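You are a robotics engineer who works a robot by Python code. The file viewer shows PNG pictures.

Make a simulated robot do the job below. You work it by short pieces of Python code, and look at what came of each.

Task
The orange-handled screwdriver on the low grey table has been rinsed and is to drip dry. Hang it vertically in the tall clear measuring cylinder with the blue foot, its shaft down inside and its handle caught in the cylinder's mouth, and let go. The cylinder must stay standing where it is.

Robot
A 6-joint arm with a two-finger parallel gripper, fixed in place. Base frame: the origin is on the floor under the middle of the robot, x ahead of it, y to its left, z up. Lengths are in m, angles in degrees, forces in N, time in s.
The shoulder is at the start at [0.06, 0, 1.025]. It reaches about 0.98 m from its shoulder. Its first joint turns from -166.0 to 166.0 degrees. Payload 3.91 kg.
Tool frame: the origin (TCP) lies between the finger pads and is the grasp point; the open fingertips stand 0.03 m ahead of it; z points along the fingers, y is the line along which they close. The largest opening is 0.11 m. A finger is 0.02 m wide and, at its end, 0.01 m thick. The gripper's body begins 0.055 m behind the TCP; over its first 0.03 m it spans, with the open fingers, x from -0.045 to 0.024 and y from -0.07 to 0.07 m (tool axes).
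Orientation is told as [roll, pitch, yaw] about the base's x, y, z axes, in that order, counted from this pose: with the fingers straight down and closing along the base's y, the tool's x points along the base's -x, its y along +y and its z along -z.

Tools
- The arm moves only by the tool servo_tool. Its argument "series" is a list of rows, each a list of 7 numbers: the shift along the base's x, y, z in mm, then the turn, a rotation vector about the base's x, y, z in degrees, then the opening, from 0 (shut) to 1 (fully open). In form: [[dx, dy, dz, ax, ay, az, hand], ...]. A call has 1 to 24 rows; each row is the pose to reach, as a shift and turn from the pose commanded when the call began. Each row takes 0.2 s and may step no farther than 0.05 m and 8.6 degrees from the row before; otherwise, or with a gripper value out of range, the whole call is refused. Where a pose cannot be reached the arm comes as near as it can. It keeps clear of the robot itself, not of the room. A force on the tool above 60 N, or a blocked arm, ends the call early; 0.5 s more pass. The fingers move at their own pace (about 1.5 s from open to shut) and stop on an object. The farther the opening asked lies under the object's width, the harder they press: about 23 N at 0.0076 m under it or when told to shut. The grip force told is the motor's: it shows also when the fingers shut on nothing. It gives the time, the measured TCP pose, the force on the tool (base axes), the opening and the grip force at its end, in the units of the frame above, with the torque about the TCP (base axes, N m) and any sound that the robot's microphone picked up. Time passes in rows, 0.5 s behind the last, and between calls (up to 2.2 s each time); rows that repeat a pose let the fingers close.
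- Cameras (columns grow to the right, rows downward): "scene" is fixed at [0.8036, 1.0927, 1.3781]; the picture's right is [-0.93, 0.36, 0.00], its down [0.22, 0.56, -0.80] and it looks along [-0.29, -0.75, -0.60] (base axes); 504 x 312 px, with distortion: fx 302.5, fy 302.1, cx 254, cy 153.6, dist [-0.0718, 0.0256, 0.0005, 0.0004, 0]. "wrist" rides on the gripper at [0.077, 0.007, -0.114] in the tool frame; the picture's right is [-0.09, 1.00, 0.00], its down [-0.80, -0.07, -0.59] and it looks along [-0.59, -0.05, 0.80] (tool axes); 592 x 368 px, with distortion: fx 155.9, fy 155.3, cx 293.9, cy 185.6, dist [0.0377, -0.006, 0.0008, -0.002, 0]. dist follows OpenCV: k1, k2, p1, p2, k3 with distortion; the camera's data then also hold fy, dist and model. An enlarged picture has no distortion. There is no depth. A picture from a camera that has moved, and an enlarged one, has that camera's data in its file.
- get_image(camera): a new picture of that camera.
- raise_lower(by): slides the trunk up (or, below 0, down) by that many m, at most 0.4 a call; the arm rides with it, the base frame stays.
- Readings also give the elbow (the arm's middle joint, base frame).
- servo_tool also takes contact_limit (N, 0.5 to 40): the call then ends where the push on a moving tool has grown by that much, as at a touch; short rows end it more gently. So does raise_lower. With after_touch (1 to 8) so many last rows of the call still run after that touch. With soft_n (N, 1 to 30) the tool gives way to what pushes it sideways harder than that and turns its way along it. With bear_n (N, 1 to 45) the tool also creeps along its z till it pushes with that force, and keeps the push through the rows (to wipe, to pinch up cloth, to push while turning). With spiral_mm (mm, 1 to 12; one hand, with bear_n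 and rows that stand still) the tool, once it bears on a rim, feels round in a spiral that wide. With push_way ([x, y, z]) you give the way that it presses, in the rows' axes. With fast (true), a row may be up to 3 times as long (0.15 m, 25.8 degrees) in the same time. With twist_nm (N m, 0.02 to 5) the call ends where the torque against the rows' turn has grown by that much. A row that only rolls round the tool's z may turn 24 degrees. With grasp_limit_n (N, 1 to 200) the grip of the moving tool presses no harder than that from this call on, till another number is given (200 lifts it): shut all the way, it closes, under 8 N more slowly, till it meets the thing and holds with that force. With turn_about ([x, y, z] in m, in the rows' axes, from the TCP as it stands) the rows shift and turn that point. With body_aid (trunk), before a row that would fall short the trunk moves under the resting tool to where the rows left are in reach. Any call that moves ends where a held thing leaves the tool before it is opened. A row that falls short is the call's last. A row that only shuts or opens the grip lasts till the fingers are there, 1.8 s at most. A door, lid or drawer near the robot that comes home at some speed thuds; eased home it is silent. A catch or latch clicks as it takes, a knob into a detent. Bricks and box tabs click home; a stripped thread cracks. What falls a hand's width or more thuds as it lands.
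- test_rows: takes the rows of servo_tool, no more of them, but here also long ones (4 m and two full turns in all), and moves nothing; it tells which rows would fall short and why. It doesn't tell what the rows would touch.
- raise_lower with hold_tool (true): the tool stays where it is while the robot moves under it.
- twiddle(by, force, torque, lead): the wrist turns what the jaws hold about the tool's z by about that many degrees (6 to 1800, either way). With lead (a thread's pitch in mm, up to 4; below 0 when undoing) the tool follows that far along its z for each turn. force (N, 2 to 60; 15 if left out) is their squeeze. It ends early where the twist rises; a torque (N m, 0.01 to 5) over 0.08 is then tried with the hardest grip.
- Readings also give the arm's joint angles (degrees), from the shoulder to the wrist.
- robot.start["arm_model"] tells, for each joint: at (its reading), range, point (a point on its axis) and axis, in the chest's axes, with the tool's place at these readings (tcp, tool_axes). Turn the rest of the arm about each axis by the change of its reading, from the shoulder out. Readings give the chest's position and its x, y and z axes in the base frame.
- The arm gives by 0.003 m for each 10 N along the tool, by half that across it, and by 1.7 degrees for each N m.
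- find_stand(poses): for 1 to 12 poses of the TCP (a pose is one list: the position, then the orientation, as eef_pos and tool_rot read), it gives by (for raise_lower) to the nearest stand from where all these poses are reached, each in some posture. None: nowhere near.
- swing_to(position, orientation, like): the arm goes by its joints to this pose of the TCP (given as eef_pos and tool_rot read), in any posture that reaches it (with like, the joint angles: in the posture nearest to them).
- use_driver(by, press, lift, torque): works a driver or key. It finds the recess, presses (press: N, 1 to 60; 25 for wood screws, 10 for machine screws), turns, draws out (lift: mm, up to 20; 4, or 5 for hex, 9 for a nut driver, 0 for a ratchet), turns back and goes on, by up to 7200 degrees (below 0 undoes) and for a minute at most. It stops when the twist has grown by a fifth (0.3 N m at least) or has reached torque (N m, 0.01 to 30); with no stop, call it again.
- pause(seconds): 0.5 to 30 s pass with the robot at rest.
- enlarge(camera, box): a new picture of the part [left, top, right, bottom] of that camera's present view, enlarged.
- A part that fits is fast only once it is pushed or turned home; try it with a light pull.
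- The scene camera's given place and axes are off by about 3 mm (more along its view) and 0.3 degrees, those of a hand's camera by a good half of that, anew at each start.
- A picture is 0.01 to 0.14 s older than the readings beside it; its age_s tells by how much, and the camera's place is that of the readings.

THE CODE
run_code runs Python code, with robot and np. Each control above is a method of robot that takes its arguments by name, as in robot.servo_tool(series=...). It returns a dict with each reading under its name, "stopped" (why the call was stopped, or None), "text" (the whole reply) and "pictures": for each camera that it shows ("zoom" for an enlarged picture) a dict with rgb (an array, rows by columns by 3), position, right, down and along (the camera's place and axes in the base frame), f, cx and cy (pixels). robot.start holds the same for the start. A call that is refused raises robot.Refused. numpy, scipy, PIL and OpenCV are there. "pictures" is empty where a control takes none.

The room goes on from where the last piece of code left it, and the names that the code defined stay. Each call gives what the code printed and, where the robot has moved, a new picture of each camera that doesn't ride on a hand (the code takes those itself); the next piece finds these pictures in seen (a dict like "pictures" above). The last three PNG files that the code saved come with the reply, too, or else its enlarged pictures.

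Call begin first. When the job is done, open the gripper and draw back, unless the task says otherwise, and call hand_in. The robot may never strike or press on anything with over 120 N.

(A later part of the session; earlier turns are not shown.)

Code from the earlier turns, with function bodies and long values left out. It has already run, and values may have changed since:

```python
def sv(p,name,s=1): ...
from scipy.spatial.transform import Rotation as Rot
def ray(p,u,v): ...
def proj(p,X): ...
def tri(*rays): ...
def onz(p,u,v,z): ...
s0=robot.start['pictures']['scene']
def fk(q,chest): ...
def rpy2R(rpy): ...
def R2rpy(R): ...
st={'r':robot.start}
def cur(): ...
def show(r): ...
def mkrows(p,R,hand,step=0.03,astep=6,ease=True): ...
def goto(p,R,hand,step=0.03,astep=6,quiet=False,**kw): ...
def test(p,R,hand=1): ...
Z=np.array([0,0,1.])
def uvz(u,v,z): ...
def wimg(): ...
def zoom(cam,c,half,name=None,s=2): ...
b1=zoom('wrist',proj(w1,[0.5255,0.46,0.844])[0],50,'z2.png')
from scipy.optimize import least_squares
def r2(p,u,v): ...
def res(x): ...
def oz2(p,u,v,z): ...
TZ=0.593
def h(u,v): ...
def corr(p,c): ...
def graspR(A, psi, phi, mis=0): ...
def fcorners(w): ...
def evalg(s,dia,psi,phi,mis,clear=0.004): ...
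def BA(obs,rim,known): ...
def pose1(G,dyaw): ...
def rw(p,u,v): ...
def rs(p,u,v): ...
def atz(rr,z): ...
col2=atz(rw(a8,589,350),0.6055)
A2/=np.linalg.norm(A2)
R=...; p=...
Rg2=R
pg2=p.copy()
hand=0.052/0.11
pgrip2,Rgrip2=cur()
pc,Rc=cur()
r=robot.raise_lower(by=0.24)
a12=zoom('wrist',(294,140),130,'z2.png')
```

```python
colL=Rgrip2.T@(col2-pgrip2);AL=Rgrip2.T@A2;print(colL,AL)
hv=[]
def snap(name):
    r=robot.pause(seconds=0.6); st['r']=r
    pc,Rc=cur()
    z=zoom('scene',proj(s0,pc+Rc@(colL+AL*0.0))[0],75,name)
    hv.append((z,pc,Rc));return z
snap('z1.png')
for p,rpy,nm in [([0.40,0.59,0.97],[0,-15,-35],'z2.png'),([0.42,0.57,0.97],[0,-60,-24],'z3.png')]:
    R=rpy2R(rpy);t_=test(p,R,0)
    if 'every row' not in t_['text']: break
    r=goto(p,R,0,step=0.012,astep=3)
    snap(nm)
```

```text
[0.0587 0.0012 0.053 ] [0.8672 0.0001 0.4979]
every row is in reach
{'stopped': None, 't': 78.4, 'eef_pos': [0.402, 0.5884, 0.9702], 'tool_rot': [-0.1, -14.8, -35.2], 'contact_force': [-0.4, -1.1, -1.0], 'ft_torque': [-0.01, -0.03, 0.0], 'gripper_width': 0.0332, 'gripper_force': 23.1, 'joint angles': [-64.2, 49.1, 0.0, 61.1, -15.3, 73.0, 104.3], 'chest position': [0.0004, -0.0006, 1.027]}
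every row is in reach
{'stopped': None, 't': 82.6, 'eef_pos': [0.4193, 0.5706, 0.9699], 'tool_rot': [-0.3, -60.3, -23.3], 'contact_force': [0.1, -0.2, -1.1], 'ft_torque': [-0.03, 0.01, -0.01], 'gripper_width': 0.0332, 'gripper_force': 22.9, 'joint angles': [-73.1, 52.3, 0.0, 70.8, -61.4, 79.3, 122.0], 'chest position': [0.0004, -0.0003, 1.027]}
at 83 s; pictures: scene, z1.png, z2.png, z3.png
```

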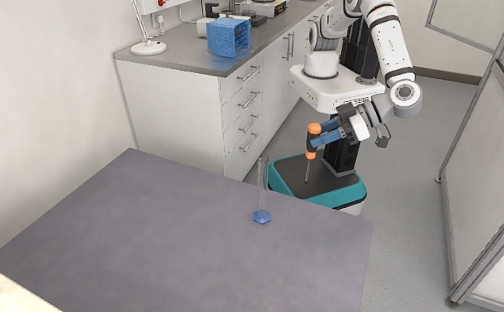

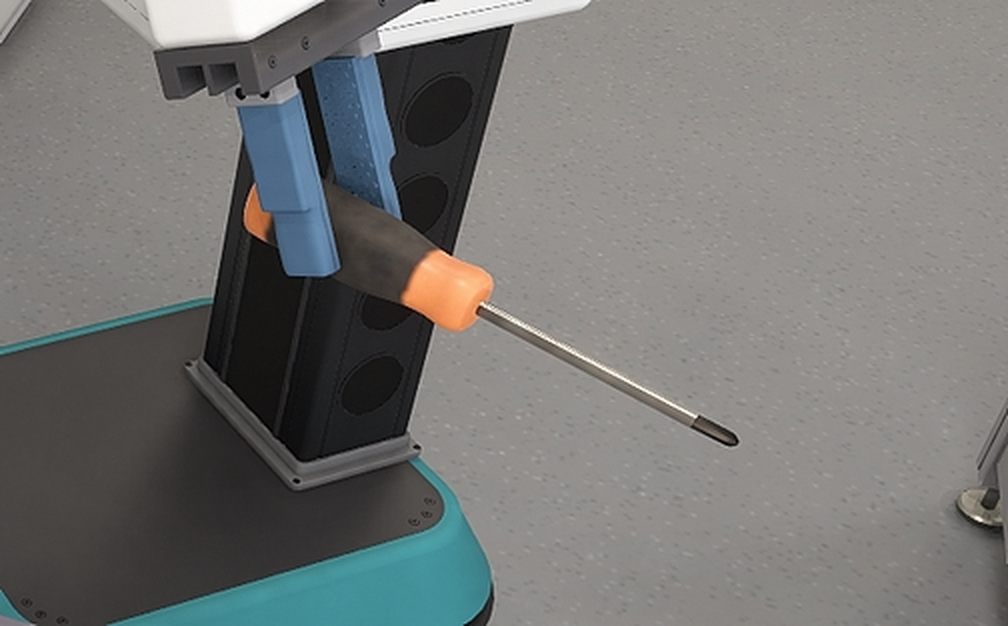

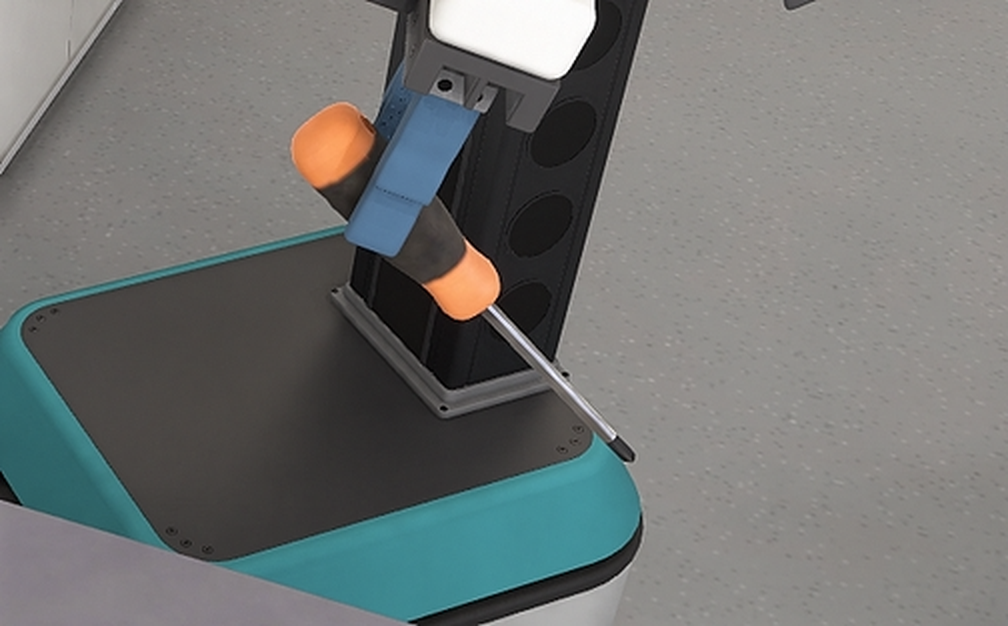

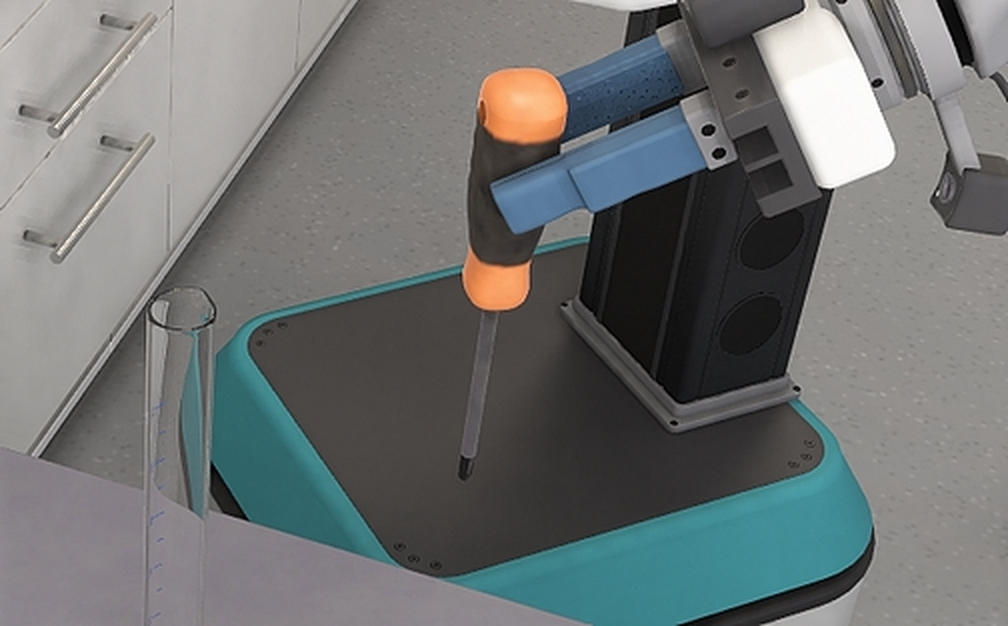

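```python
w10=wimg();sv(w10,'w.png',2)
a13=zoom('wrist',(294,70),112,'z1.png')
def totool(rr,pc,Rc): o,d=rr;return Rc.T@(o-pc),Rc.T@d
tr=[totool(rs(z,*uv),pc,Rc) for (z,pc,Rc),uv in zip(hv,[(738,442),(633,461),(464,479)])]
br=[totool(rs(z,*uv),pc,Rc) for (z,pc,Rc),uv in zip(hv,[(696,423),(614,441),(468,457)])]
print(tri(*tr),tri(*br),colL+AL*0.101)
```

```text
(array([ 0.1417, -0.0039,  0.1038]), [0.0005166103907632586, 0.0006899817661963649, 0.0008648445208102691]) (array([ 0.1292, -0.0016,  0.0963]), [0.0006777552429323684, 0.0011079447629473147, 0.0009470719548763522]) [0.1463 0.0012 0.1032]
at 83 s; pictures: w.png, z1.png
```

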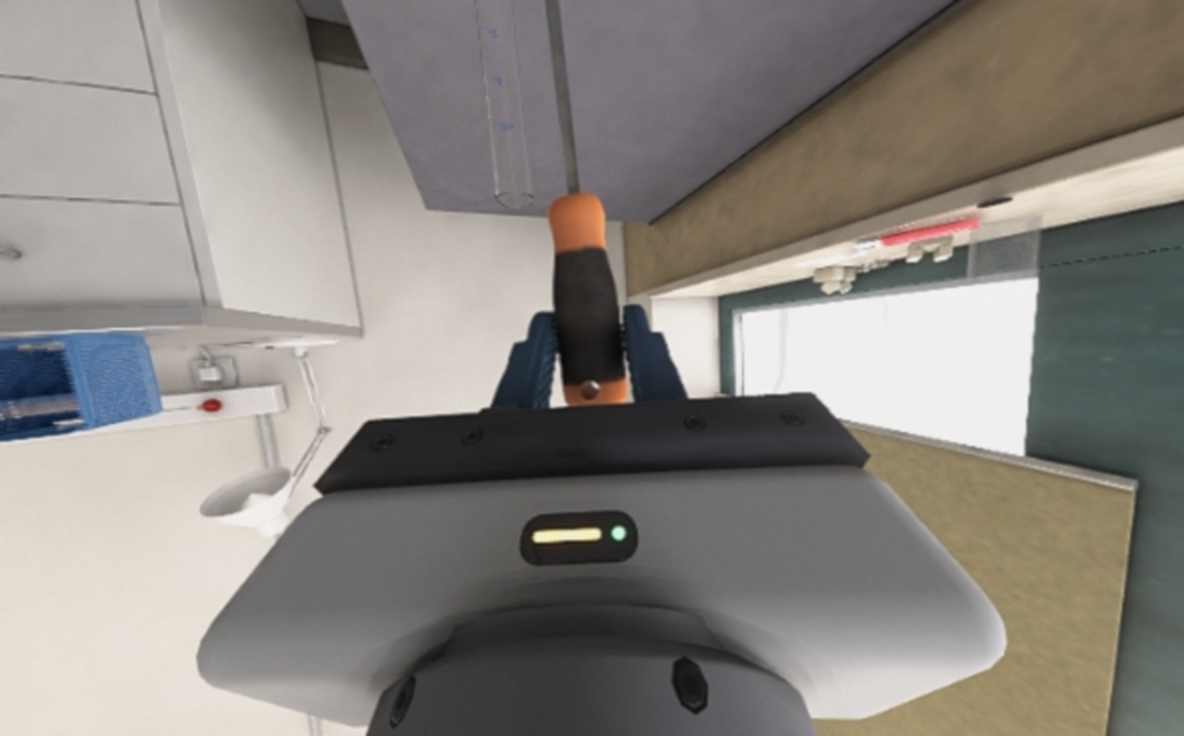

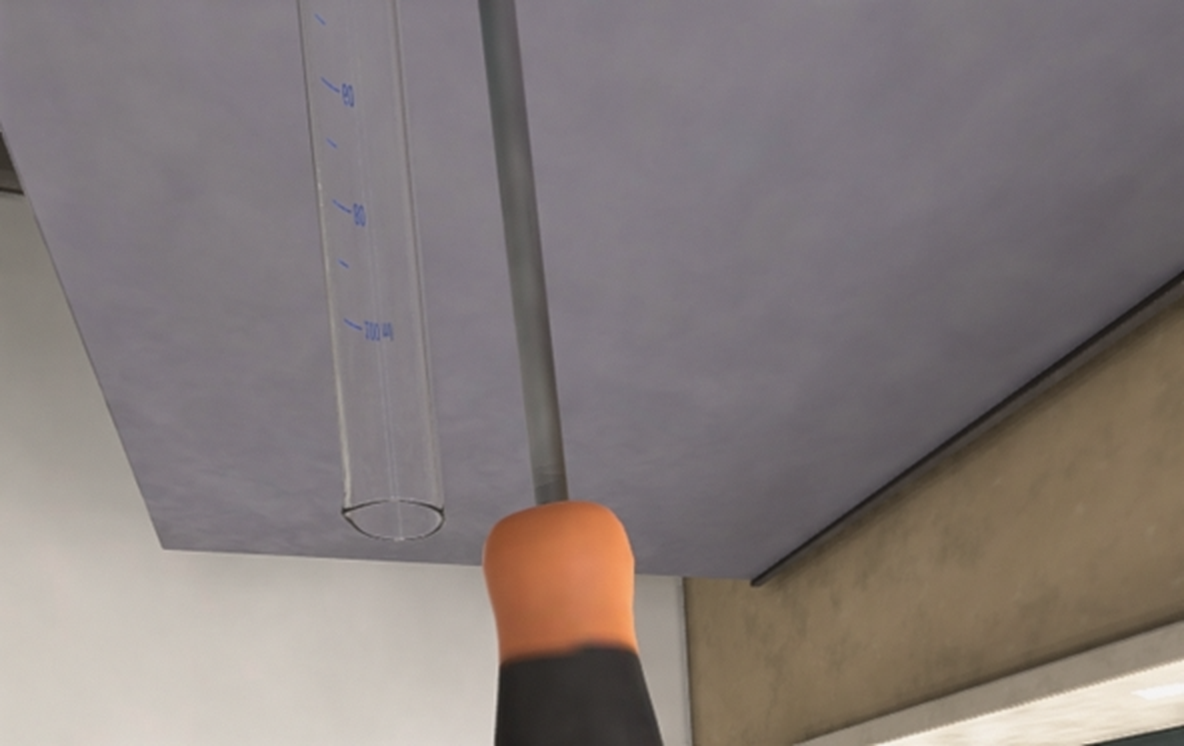

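```python
pc,Rc=cur()
z0,p0_,R0_=hv[0];z1_,p1_,R1_=hv[1];z2_,p2_,R2_=hv[2]
linerays=[(totool(rw(a13,*uv),pc,Rc),0.0004) for uv in [(497,2),(523,250),(550,495),(559,565),(569,660)]]
linerays+=[(totool(rw(a12,*uv),p0_,R0_),0.001) for uv in [(604,600)]]
linerays+=[(totool(rs(z1_,491,308),p1_,R1_),0.001),(totool(rs(z2_,490,312),p2_,R2_),0.001),(totool(rs(z2_,496,280),p2_,R2_),0.001),(totool(rs(z2_,523,105),p2_,R2_),0.001),(totool(rs(z1_,333,145),p1_,R1_),0.001)]
cr=[totool(rs(z0,480,308),p0_,R0_)]
def res(x):
    c=x[:3];a=np.array([np.cos(x[3]),x[4],np.sin(x[3])]);a/=np.linalg.norm(a);out=[]
    for rr,s in ((tr,0.1005),(br,0.086),(cr,0)):
        for o,d in rr:
            e=c+a*s-o;out+=list((e-d*(e@d))/0.001)
    for (o,d),sg in linerays:
        n=np.cross(a,d);out.append((c-o)@n/np.linalg.norm(n)/sg)
    return np.array(out)
f=least_squares(res,[*colL,0.52,0],x_scale=0.001);print(f.x,np.round(f.fun,1))
cL=f.x[:3];aL=np.array([np.cos(f.x[3]),f.x[4],np.sin(f.x[3])]);aL/=np.linalg.norm(aL);print(cL,aL,Rc@aL)
print('mouth',tri(rw(a13,393,519),rs(z2_,182,311)),tri(rw(a13,393,519),rs(z2_,182,311),rw(b1,604,360)))
```

```text
[ 0.055  -0.0033  0.0543  0.5258 -0.0346] [ 1.5 -1.1 -0.6 -1.3 -1.1 -0.7 -0.9 -0.5  0.8  2.4 -1.9 -1.  -2.2 -1.6
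 -1.  -1.5 -1.2  0.5  2.9 -2.2 -0.2 -1.6 -1.6 -1.1 -0.4 -0.3  1.7  0.
 -1.  -1.3 -1.   1.4]
[ 0.055  -0.0033  0.0543] [ 0.8644 -0.0345  0.5016] [-0.0097 -0.0363 -0.9993]
mouth (array([0.5254, 0.4589, 0.8413]), [0.0014402167585793094, 0.001440216758579521]) (array([0.5249, 0.4603, 0.842 ]), [0.0019493826418976205, 0.0014914606806283363, 0.0012108026135553085])
at 83 s; pictures: none, as the robot has not moved
```

```python
def upright(Rc,aL):
    a=Rc@aL;ax=np.cross(a,-Z);return Rot.from_rotvec(ax/np.linalg.norm(ax)*np.arcsin(np.linalg.norm(ax))).as_matrix()@Rc
Rf=upright(Rc,aL);print(R2rpy(Rf))
M=np.array([0.5247,0.4607,0.843])
tL=cL+0.1005*aL
pa=M+np.array([0,0,0.022])-Rf@tL;print(pa)
test(pa,Rf,0);test(M-Rf@cL-np.array([0,0,0.03]),Rf,0)
goto([pc[0],pc[1],pa[2]+0.01],Rf,0,step=0.012)
goto(pa,Rf,0,step=0.01)
r=robot.pause(seconds=0.8); st['r']=r; show(r)
a14=zoom('wrist',(294,70),112,'z1.png')
s14=zoom('scene',proj(s0,M+[0,0,0.06])[0],70,'z2.png')
s14b=zoom('scene',proj(s0,M+[0,0,0.01])[0],42,'z3.png')
```

```text
[  3.9402 -59.8175 -26.9729]
[0.5073 0.4691 1.0404]
every row is in reach
every row is in reach
{'stopped': None, 't': 84.9, 'eef_pos': [0.4201, 0.5708, 1.0517], 'tool_rot': [4.3, -59.8, -27.3], 'contact_force': [0.5, -0.1, -0.6], 'ft_torque': [0.01, 0.05, -0.01], 'gripper_width': 0.0332, 'gripper_force': 23.0, 'joint angles': [-73.0, 46.3, 0.0, 68.7, -60.4, 81.9, 116.8], 'chest position': [0.0003, -0.0005, 1.027]}
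{'stopped': None, 't': 88.2, 'eef_pos': [0.5073, 0.4699, 1.0391], 'tool_rot': [3.2, -59.8, -26.3], 'contact_force': [0.4, -0.3, -1.1], 'ft_torque': [-0.04, 0.0, -0.02], 'gripper_width': 0.0332, 'gripper_force': 23.0, 'joint angles': [-62.2, 38.5, 0.0, 85.3, -66.6, 69.8, 120.1], 'chest position': [0.0005, -0.0003, 1.027]}
{'stopped': None, 't': 89.0, 'eef_pos': [0.5071, 0.4699, 1.0391], 'tool_rot': [3.2, -59.8, -26.4], 'contact_force': [0.4, 0.6, -0.9], 'ft_torque': [0.02, 0.01, 0.03], 'gripper_width': 0.0332, 'gripper_force': 23.2, 'joint angles': [-62.2, 38.6, 0.0, 85.2, -66.6, 69.9, 120.1], 'chest position': [0.0004, -0.0005, 1.027]}
at 89 s; pictures: scene, z1.png, z2.png, z3.png
```

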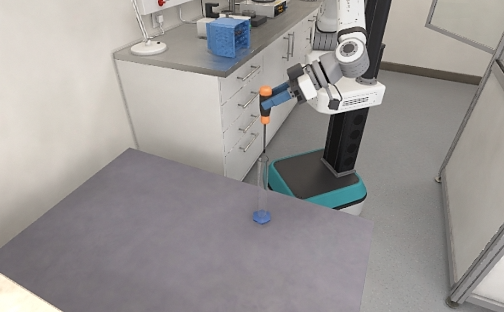

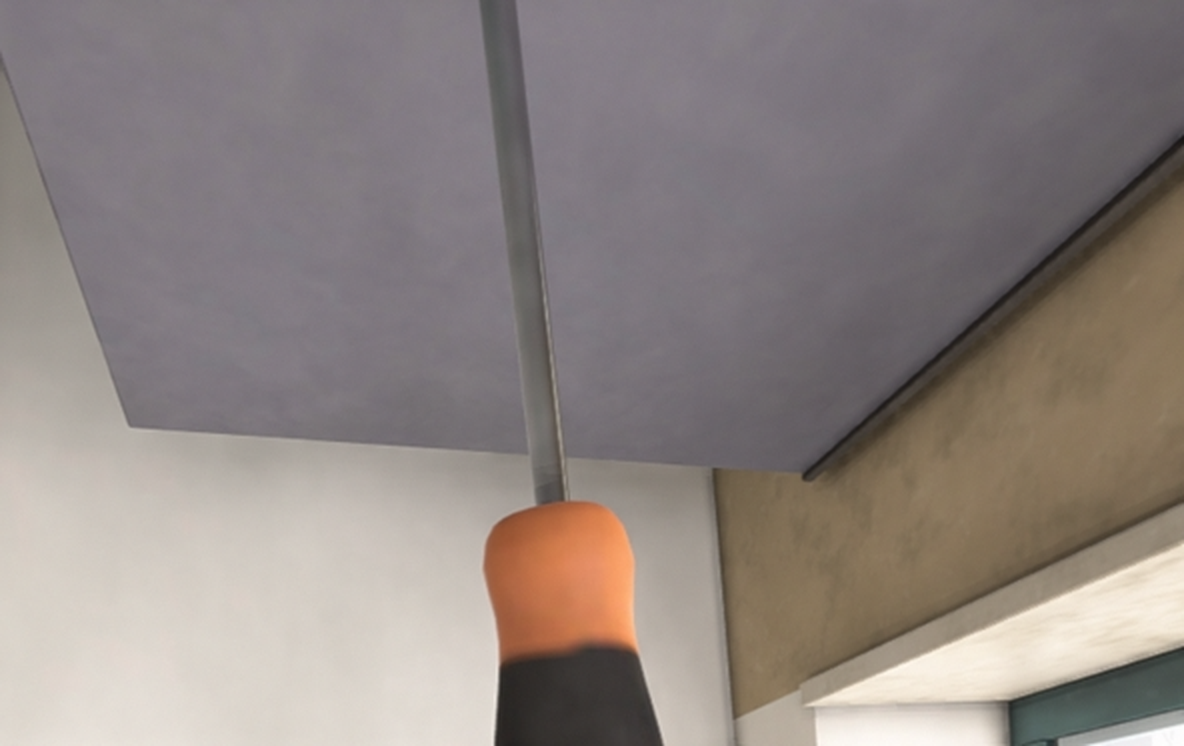

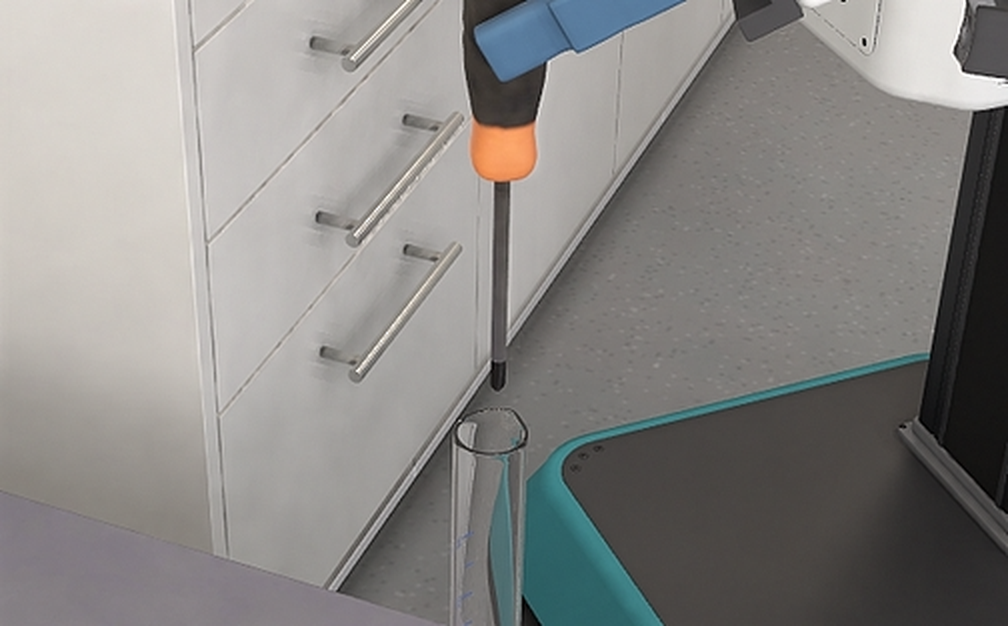

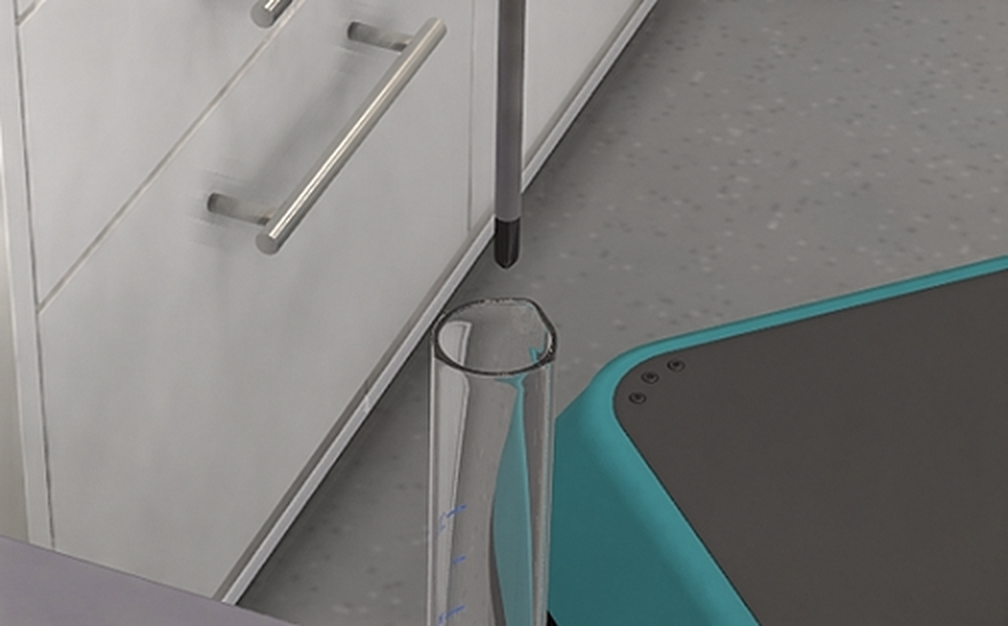

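```python
SC=np.array(s0['position']);hs=np.r_[(M-SC)[:2],0];hs/=np.linalg.norm(hs);ls=np.cross(hs,Z)  # ls: to the picture's right
def onplane(rr,P,n): o,d=rr;return o+d*((P-o)@n)/(d@n)
def sc(z,u,v): X=onplane(rs(z,u,v),M,hs);return np.array([(X-M)@ls*1000,X[2]])
print(ls,'mouth',sc(s14b,495,338),'tip',sc(s14b,506,268),'shaft top',sc(s14b,511,5),'collar',sc(s14,504,155))
off=sc(s14b,506,268)[0]-sc(s14b,495,338)[0];print(off)
d=-ls*off
rows=[[d[0]*min(1,k/2),d[1]*min(1,k/2),-3.0*k,0,0,0,0] for k in range(1,7)]
r=robot.servo_tool(series=[[float(x) for x in q] for q in rows]); st['r']=r; show(r)
s15=zoom('scene',proj(s0,M+[0,0,0.01])[0],42,'z1.png')
```

```text
[-0.9149  0.4037  0.    ] mouth [-0.9899  0.8411] tip [1.1936 0.8623] shaft top [0.6803 0.9362] collar [1.1358 0.9707]
2.1835182024654256
{'stopped': None, 't': 90.4, 'eef_pos': [0.5082, 0.4678, 1.0223], 'tool_rot': [3.2, -59.8, -26.3], 'contact_force': [0.2, -0.7, -1.0], 'ft_torque': [0.03, -0.01, 0.0], 'gripper_width': 0.0332, 'gripper_force': 22.7, 'joint angles': [-62.0, 39.8, 0.0, 86.1, -67.4, 68.9, 122.0], 'chest position': [0.0005, -0.0004, 1.027]}
at 90 s; pictures: scene, z1.png
```

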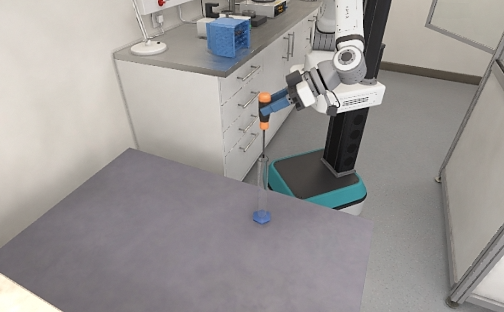

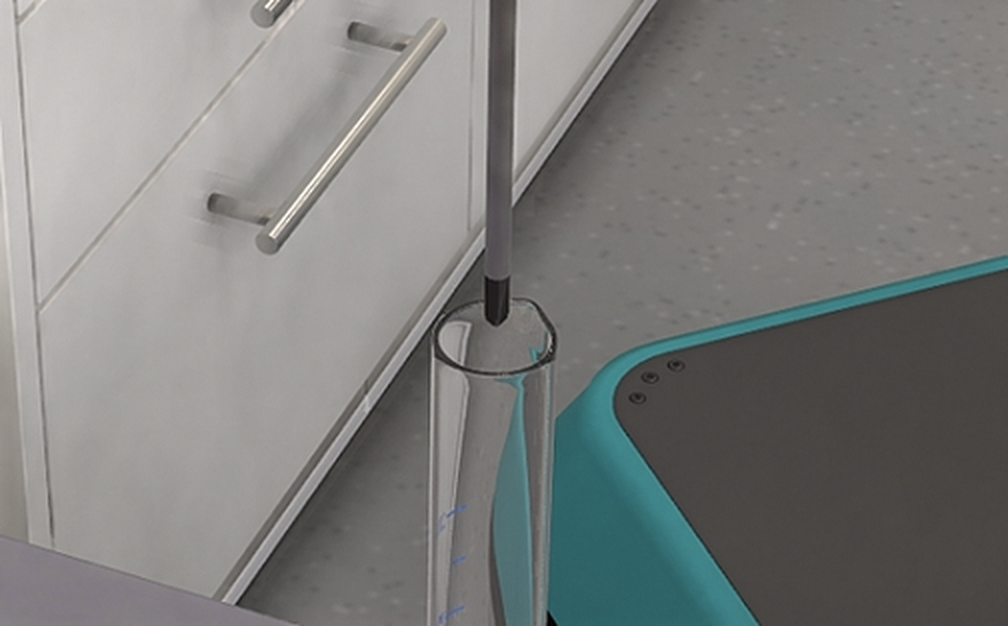

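```python
r=robot.servo_tool(series=[[0,0,-2.5*k,0,0,0,0] for k in range(1,19)],contact_limit=2.5); st['r']=r; show(r)
r=robot.pause(seconds=0.6); st['r']=r; show(r)
a16=zoom('wrist',(288,50),80,'z1.png')
s16=zoom('scene',proj(s0,M+[0,0,0.02])[0],42,'z2.png')
```

```text
{'stopped': None, 't': 94.3, 'eef_pos': [0.51, 0.4678, 0.9753], 'tool_rot': [3.2, -59.8, -26.3], 'contact_force': [-0.4, -0.1, -0.5], 'ft_torque': [0.02, 0.0, 0.0], 'gripper_width': 0.0332, 'gripper_force': 23.3, 'joint angles': [-61.9, 43.3, 0.0, 87.4, -69.2, 67.1, 126.9], 'chest position': [0.0005, -0.0005, 1.027]}
{'stopped': None, 't': 94.9, 'eef_pos': [0.5102, 0.4678, 0.9748], 'tool_rot': [3.2, -59.8, -26.4], 'contact_force': [-0.7, 0.6, -0.9], 'ft_torque': [0.03, 0.06, 0.0], 'gripper_width': 0.0332, 'gripper_force': 23.4, 'joint angles': [-61.9, 43.3, 0.0, 87.4, -69.2, 67.0, 126.9], 'chest position': [0.0004, -0.0005, 1.027]}
at 95 s; pictures: scene, z1.png, z2.png
```

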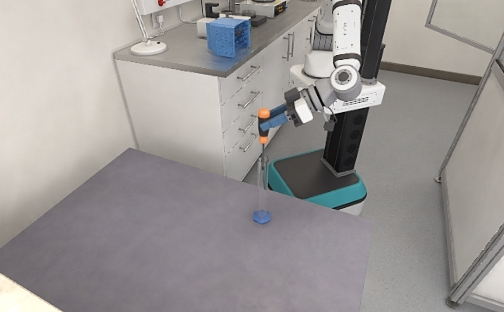

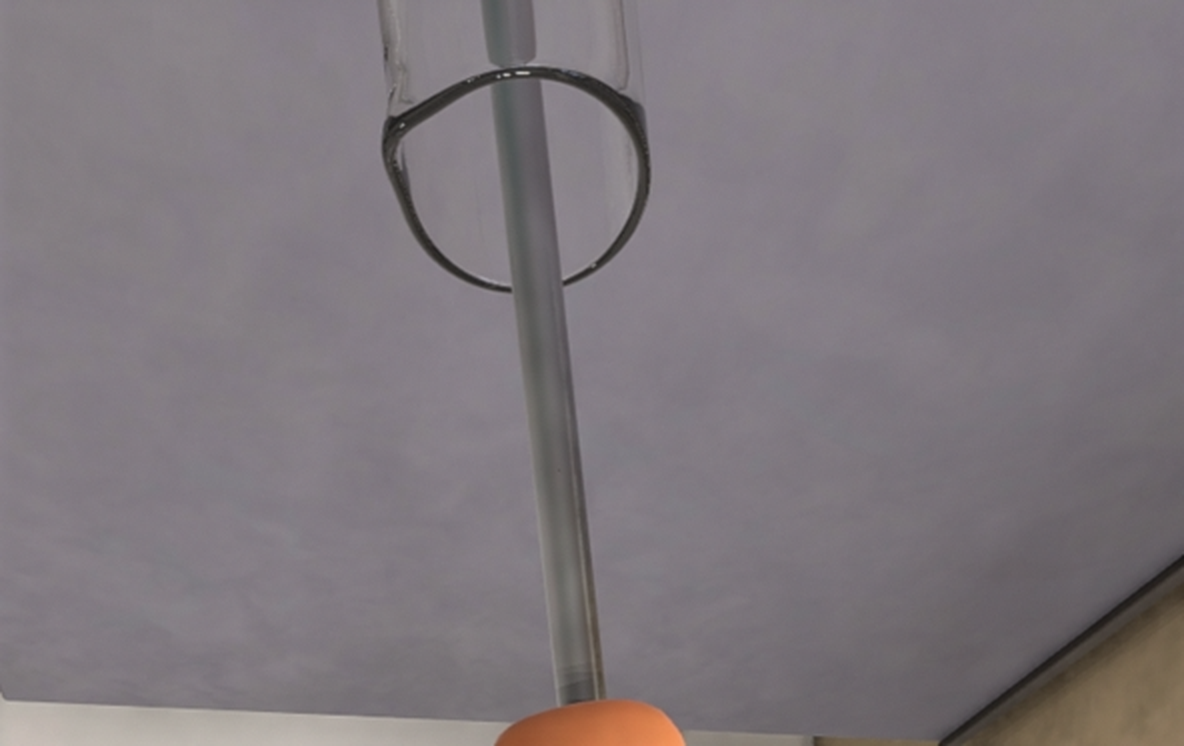

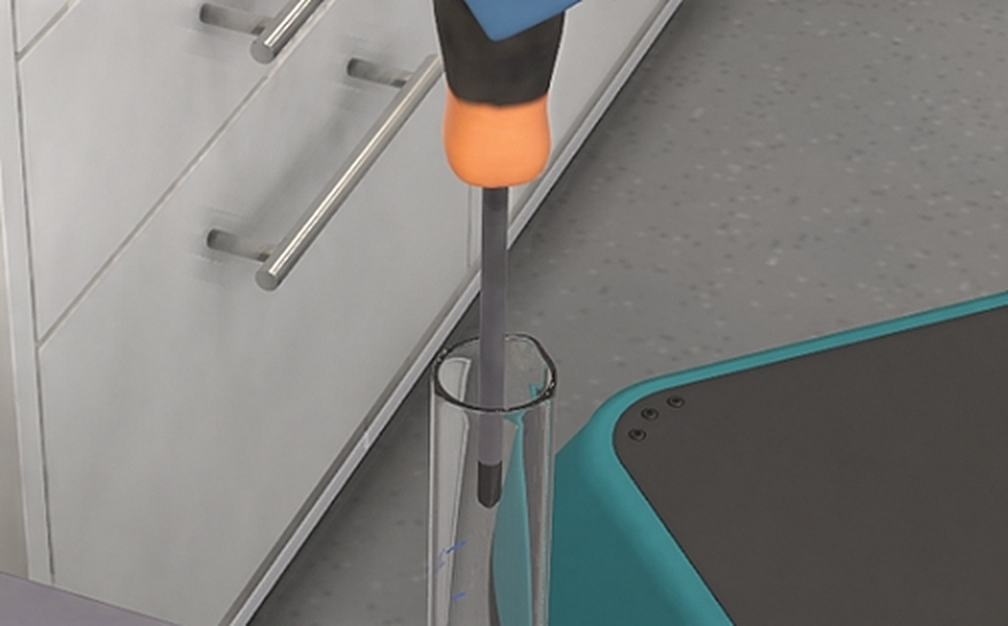

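```python
pc,Rc=cur();print('collar front',pc+Rc@cL,Rc@aL)
r=robot.servo_tool(series=[[0,0,-2.5*k,0,0,0,0] for k in range(1,18)],contact_limit=2.5); st['r']=r; show(r)
r=robot.pause(seconds=0.8); st['r']=r; show(r)
pc,Rc=cur();print('collar front',pc+Rc@cL,Rc@aL)
a17=zoom('wrist',(286,85),56,'z1.png')
s17=zoom('scene',proj(s0,M+[0,0,0.0])[0],42,'z2.png')
```

```text
collar front [0.5274 0.459  0.8999] [-0.0032 -0.0057 -1.    ]
{'stopped': None, 't': 98.7, 'eef_pos': [0.508, 0.4686, 0.9332], 'tool_rot': [3.2, -59.8, -26.4], 'contact_force': [-0.1, 0.1, -0.8], 'ft_torque': [0.01, 0.0, 0.0], 'gripper_width': 0.0332, 'gripper_force': 23.0, 'joint angles': [-62.0, 47.2, 0.0, 87.8, -70.9, 65.7, 131.3], 'chest position': [0.0006, -0.0004, 1.027]}
{'stopped': None, 't': 99.5, 'eef_pos': [0.5079, 0.4685, 0.9334], 'tool_rot': [3.2, -59.8, -26.4], 'contact_force': [0.1, -0.9, 0.2], 'ft_torque': [0.01, 0.04, 0.0], 'gripper_width': 0.0332, 'gripper_force': 23.1, 'joint angles': [-62.0, 47.2, 0.0, 87.8, -70.9, 65.7, 131.3], 'chest position': [0.0004, -0.0004, 1.027]}
collar front [0.5251 0.4597 0.8585] [-0.0032 -0.0057 -1.    ]
at 100 s; pictures: scene, z1.png, z2.png
```

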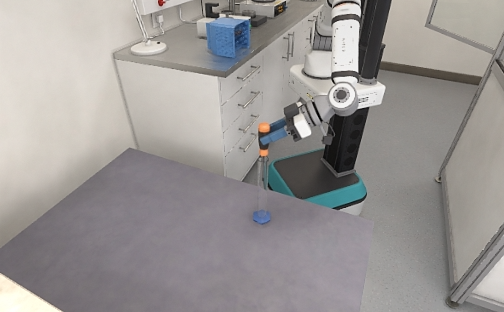

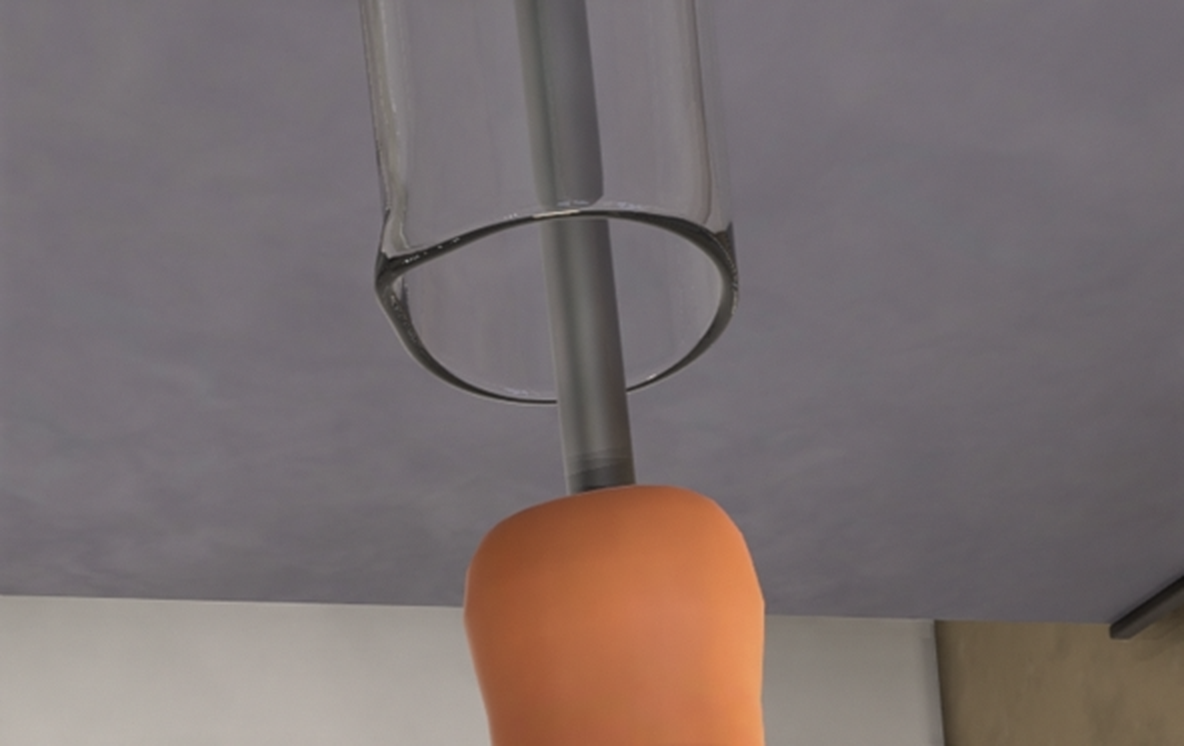

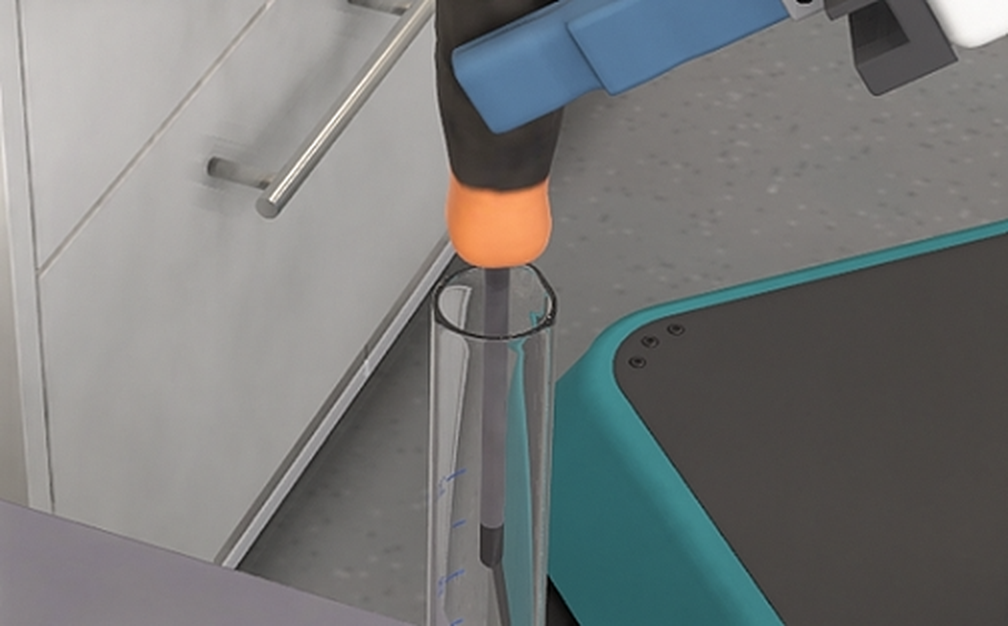

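```python
pc,Rc=cur();cam=np.array(a17['position']);hw=np.r_[(M-cam)[:2],0];hw/=np.linalg.norm(hw);lw=np.cross(hw,Z)
def wc(z,u,v): X=onplane(rw(z,u,v),M,hw);return np.array([(X-M)@lw*1000,X[2]])
print(lw)
for n,uv in [('tubeL',(362,10)),('tubeR',(714,10)),('tubeL',(377,180)),('tubeR',(729,180)),('shaft',(550,10)),('shaft',(583,300)),('shaft',(600,470)),('colL',(464,610)),('colR',(764,600))]: print(n,wc(a17,*uv))
rows=[[-0.1*min(1,k/2),-1.5*min(1,k/2),-1.5*k,0,0,0,0] for k in range(1,9)]
r=robot.servo_tool(series=rows,contact_limit=2.5); st['r']=r; show(r)
r=robot.pause(seconds=0.8); st['r']=r; show(r)
pc,Rc=cur();print('collar front',pc+Rc@cL,Rc@aL)
a18=zoom('wrist',(286,85),56,'z1.png')
s18=zoom('scene',proj(s0,M+[0,0,0.0])[0],42,'z2.png')
```

```text
[-0.4421 -0.897   0.    ]
tubeL [15.1304  0.8177]
tubeR [-14.7002   0.8206]
tubeL [15.4452  0.8312]
tubeR [-14.6847   0.8341]
shaft [-0.7961  0.8192]
shaft [-1.1687  0.8425]
shaft [-1.189   0.8566]
colL [11.9646  0.867 ]
colR [-14.4642   0.8688]
{'stopped': None, 't': 101.5, 'eef_pos': [0.5101, 0.4664, 0.9207], 'tool_rot': [3.2, -59.8, -26.3], 'contact_force': [-0.1, -0.7, -0.4], 'ft_torque': [0.06, 0.02, -0.02], 'gripper_width': 0.0332, 'gripper_force': 22.9, 'joint angles': [-61.9, 48.2, 0.0, 88.2, -71.6, 65.1, 132.7], 'chest position': [0.0005, -0.0004, 1.027]}
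{'stopped': None, 't': 102.3, 'eef_pos': [0.51, 0.4665, 0.921], 'tool_rot': [3.2, -59.8, -26.4], 'contact_force': [0.4, -0.8, -1.1], 'ft_torque': [0.03, 0.03, 0.01], 'gripper_width': 0.0332, 'gripper_force': 22.5, 'joint angles': [-61.9, 48.2, 0.0, 88.2, -71.6, 65.1, 132.7], 'chest position': [0.0004, -0.0004, 1.027]}
collar front [0.5272 0.4577 0.8461] [-0.0032 -0.0057 -1.    ]
at 102 s; pictures: scene, z1.png, z2.png
```

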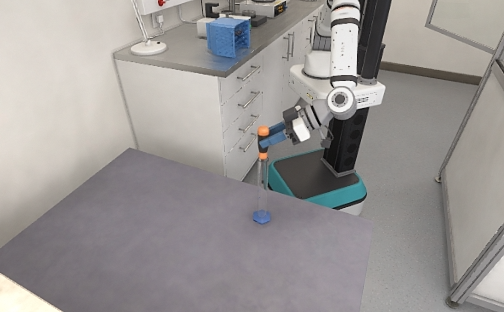

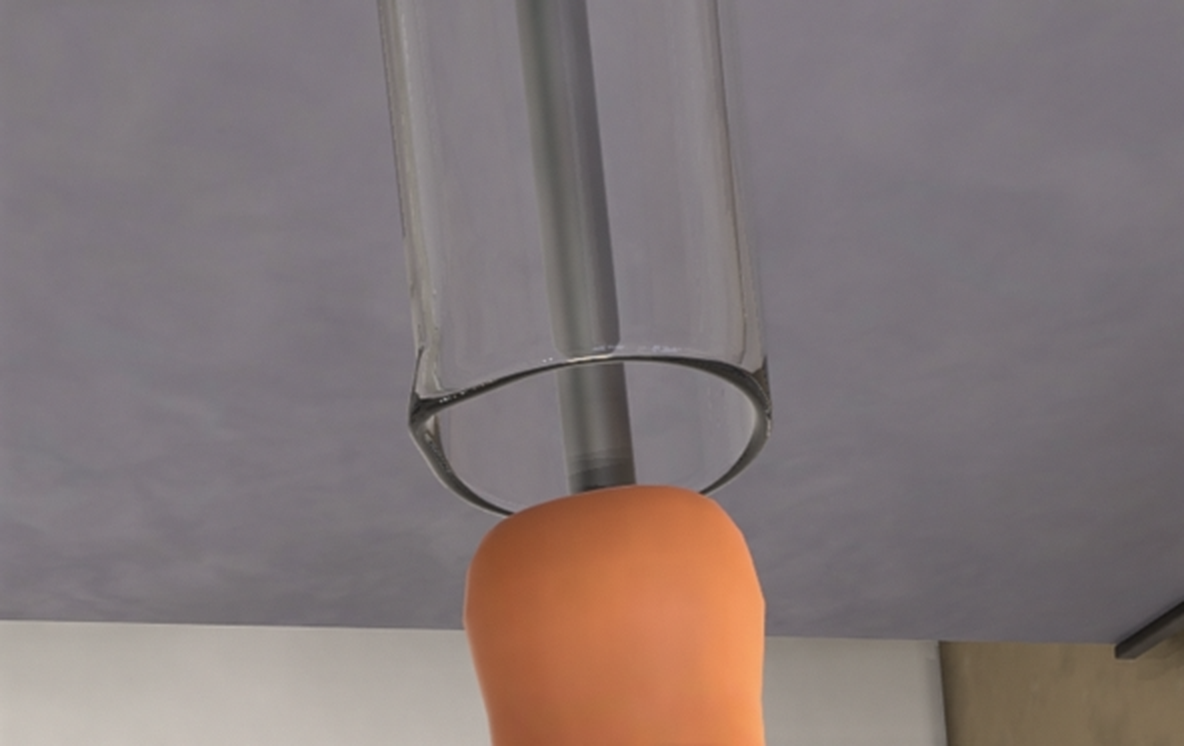

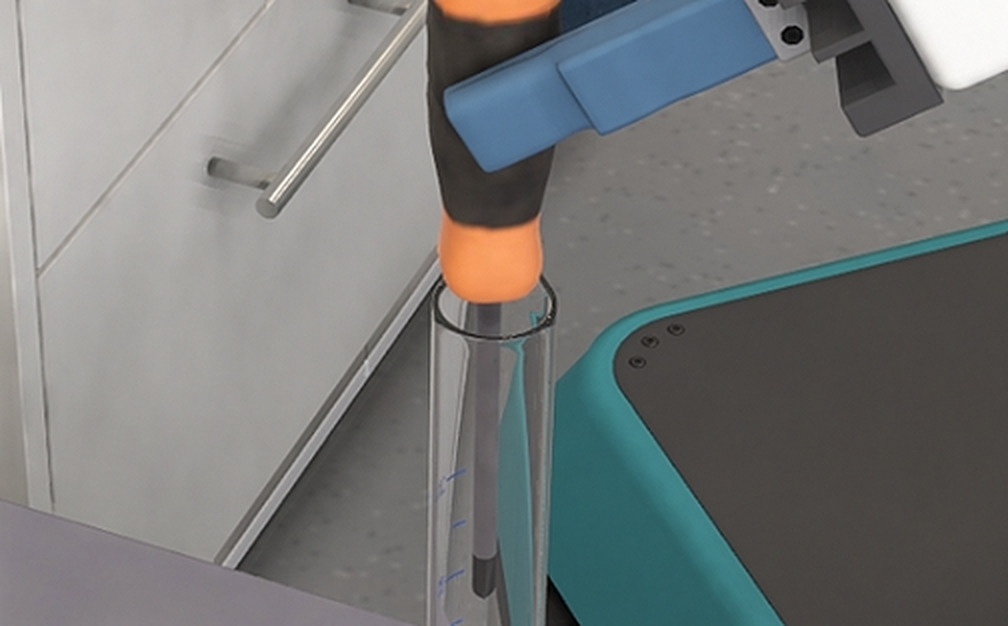

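```python
def stepdown(dx,dy,dz,n=4,lim=1.5):
    rows=[[dx*min(1,k/1),dy*min(1,k/1),dz*k/n,0,0,0,0] for k in range(1,n+1)]
    r=robot.servo_tool(series=[[float(x) for x in q] for q in rows],contact_limit=lim); st['r']=r; print(r['stopped'],r['eef_pos'])
    r=robot.pause(seconds=1.5); st['r']=r; show(r)
    pc,Rc=cur();print('collar front',pc+Rc@cL)
    a=zoom('wrist',(286,95),56,'z1.png')
    s=zoom('scene',proj(s0,M+[0,0,0.0])[0],42,'z2.png')
    return a,s
a19,s19=stepdown(-0.9,0.4,-3.5)
```

```text
None [0.5082, 0.4673, 0.9168]
{'stopped': None, 't': 104.9, 'eef_pos': [0.5082, 0.4673, 0.9169], 'tool_rot': [3.2, -59.8, -26.4], 'contact_force': [0.6, 0.4, -2.0], 'ft_torque': [0.03, 0.0, 0.0], 'gripper_width': 0.0332, 'gripper_force': 23.4, 'joint angles': [-62.0, 48.5, 0.0, 88.3, -71.7, 65.1, 133.1], 'chest position': [0.0004, -0.0004, 1.027]}
collar front [0.5254 0.4585 0.842 ]
at 105 s; pictures: scene, z1.png, z2.png
```

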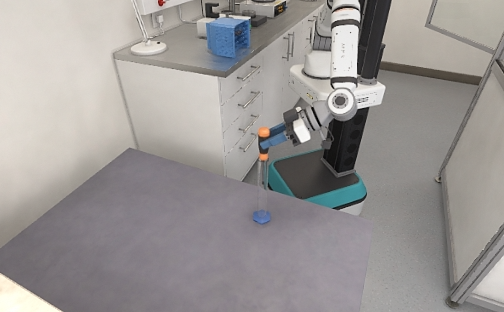

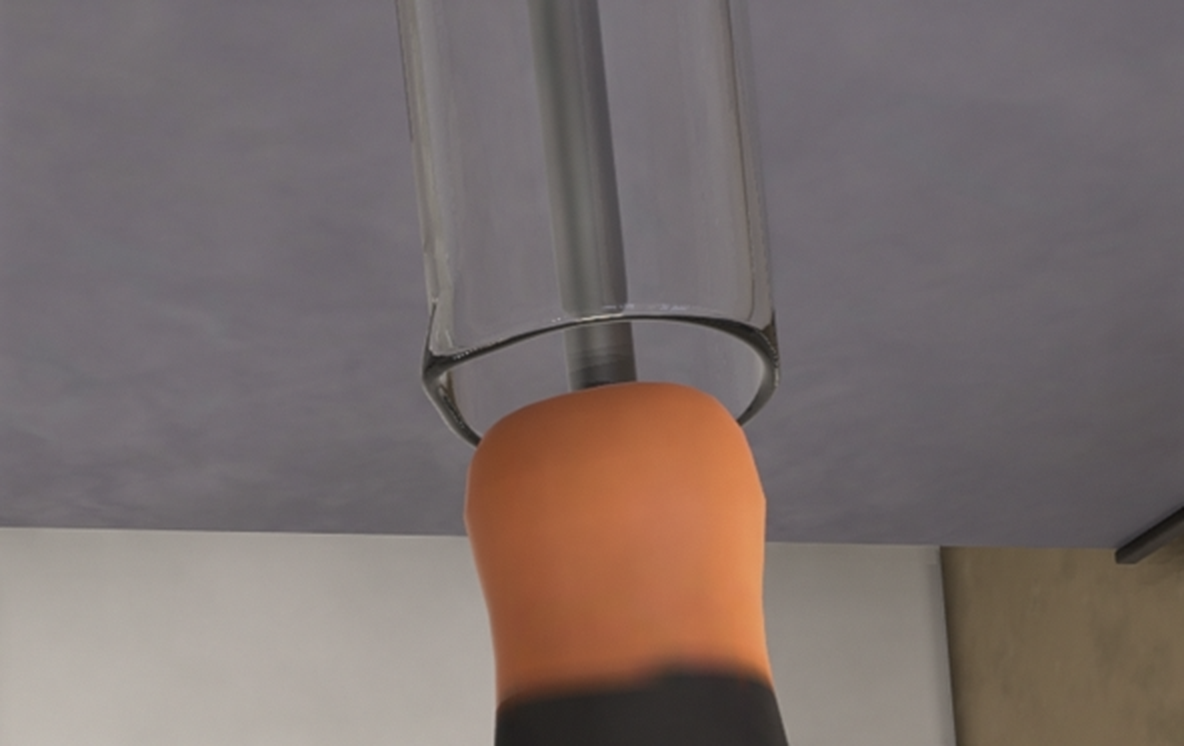

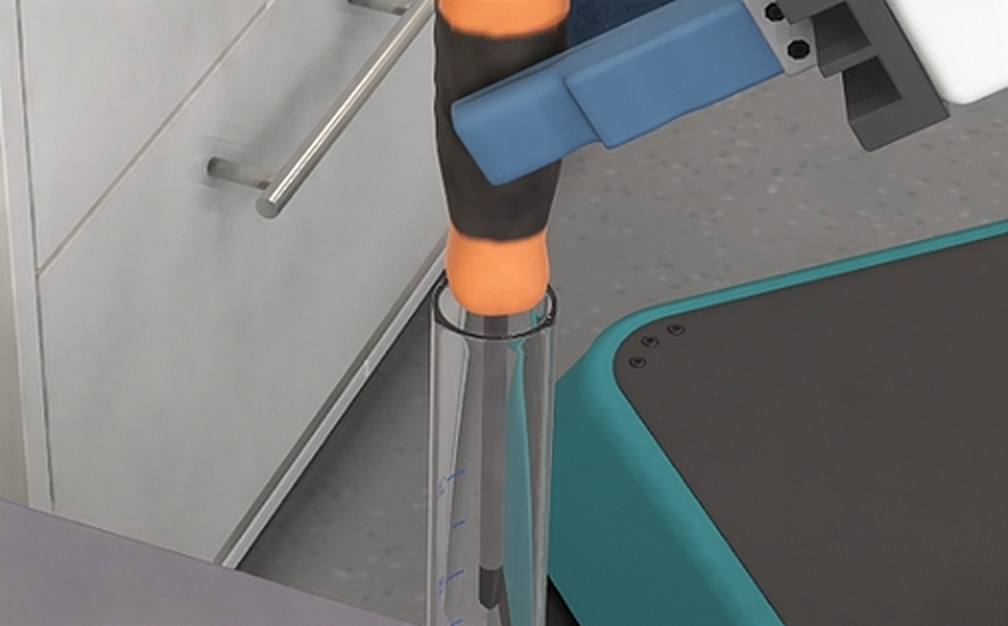

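```python
a20,s20=stepdown(0.2,0.1,-6,n=10,lim=2)
s20f=zoom('scene',proj(s0,[0.5247,0.4607,0.75])[0],85,'z3.png')
```

```text
None [0.5082, 0.4669, 0.9133]
{'stopped': None, 't': 108.8, 'eef_pos': [0.508, 0.4669, 0.9133], 'tool_rot': [3.1, -59.9, -26.4], 'contact_force': [-1.0, -0.2, 0.3], 'ft_torque': [-0.01, 0.02, 0.03], 'gripper_width': 0.0332, 'gripper_force': 23.0, 'joint angles': [-62.0, 49.0, 0.0, 88.1, -71.9, 65.0, 133.5], 'chest position': [0.0003, -0.0005, 1.027]}
collar front [0.5253 0.4579 0.8384]
at 109 s; pictures: scene, z1.png, z2.png, z3.png
```

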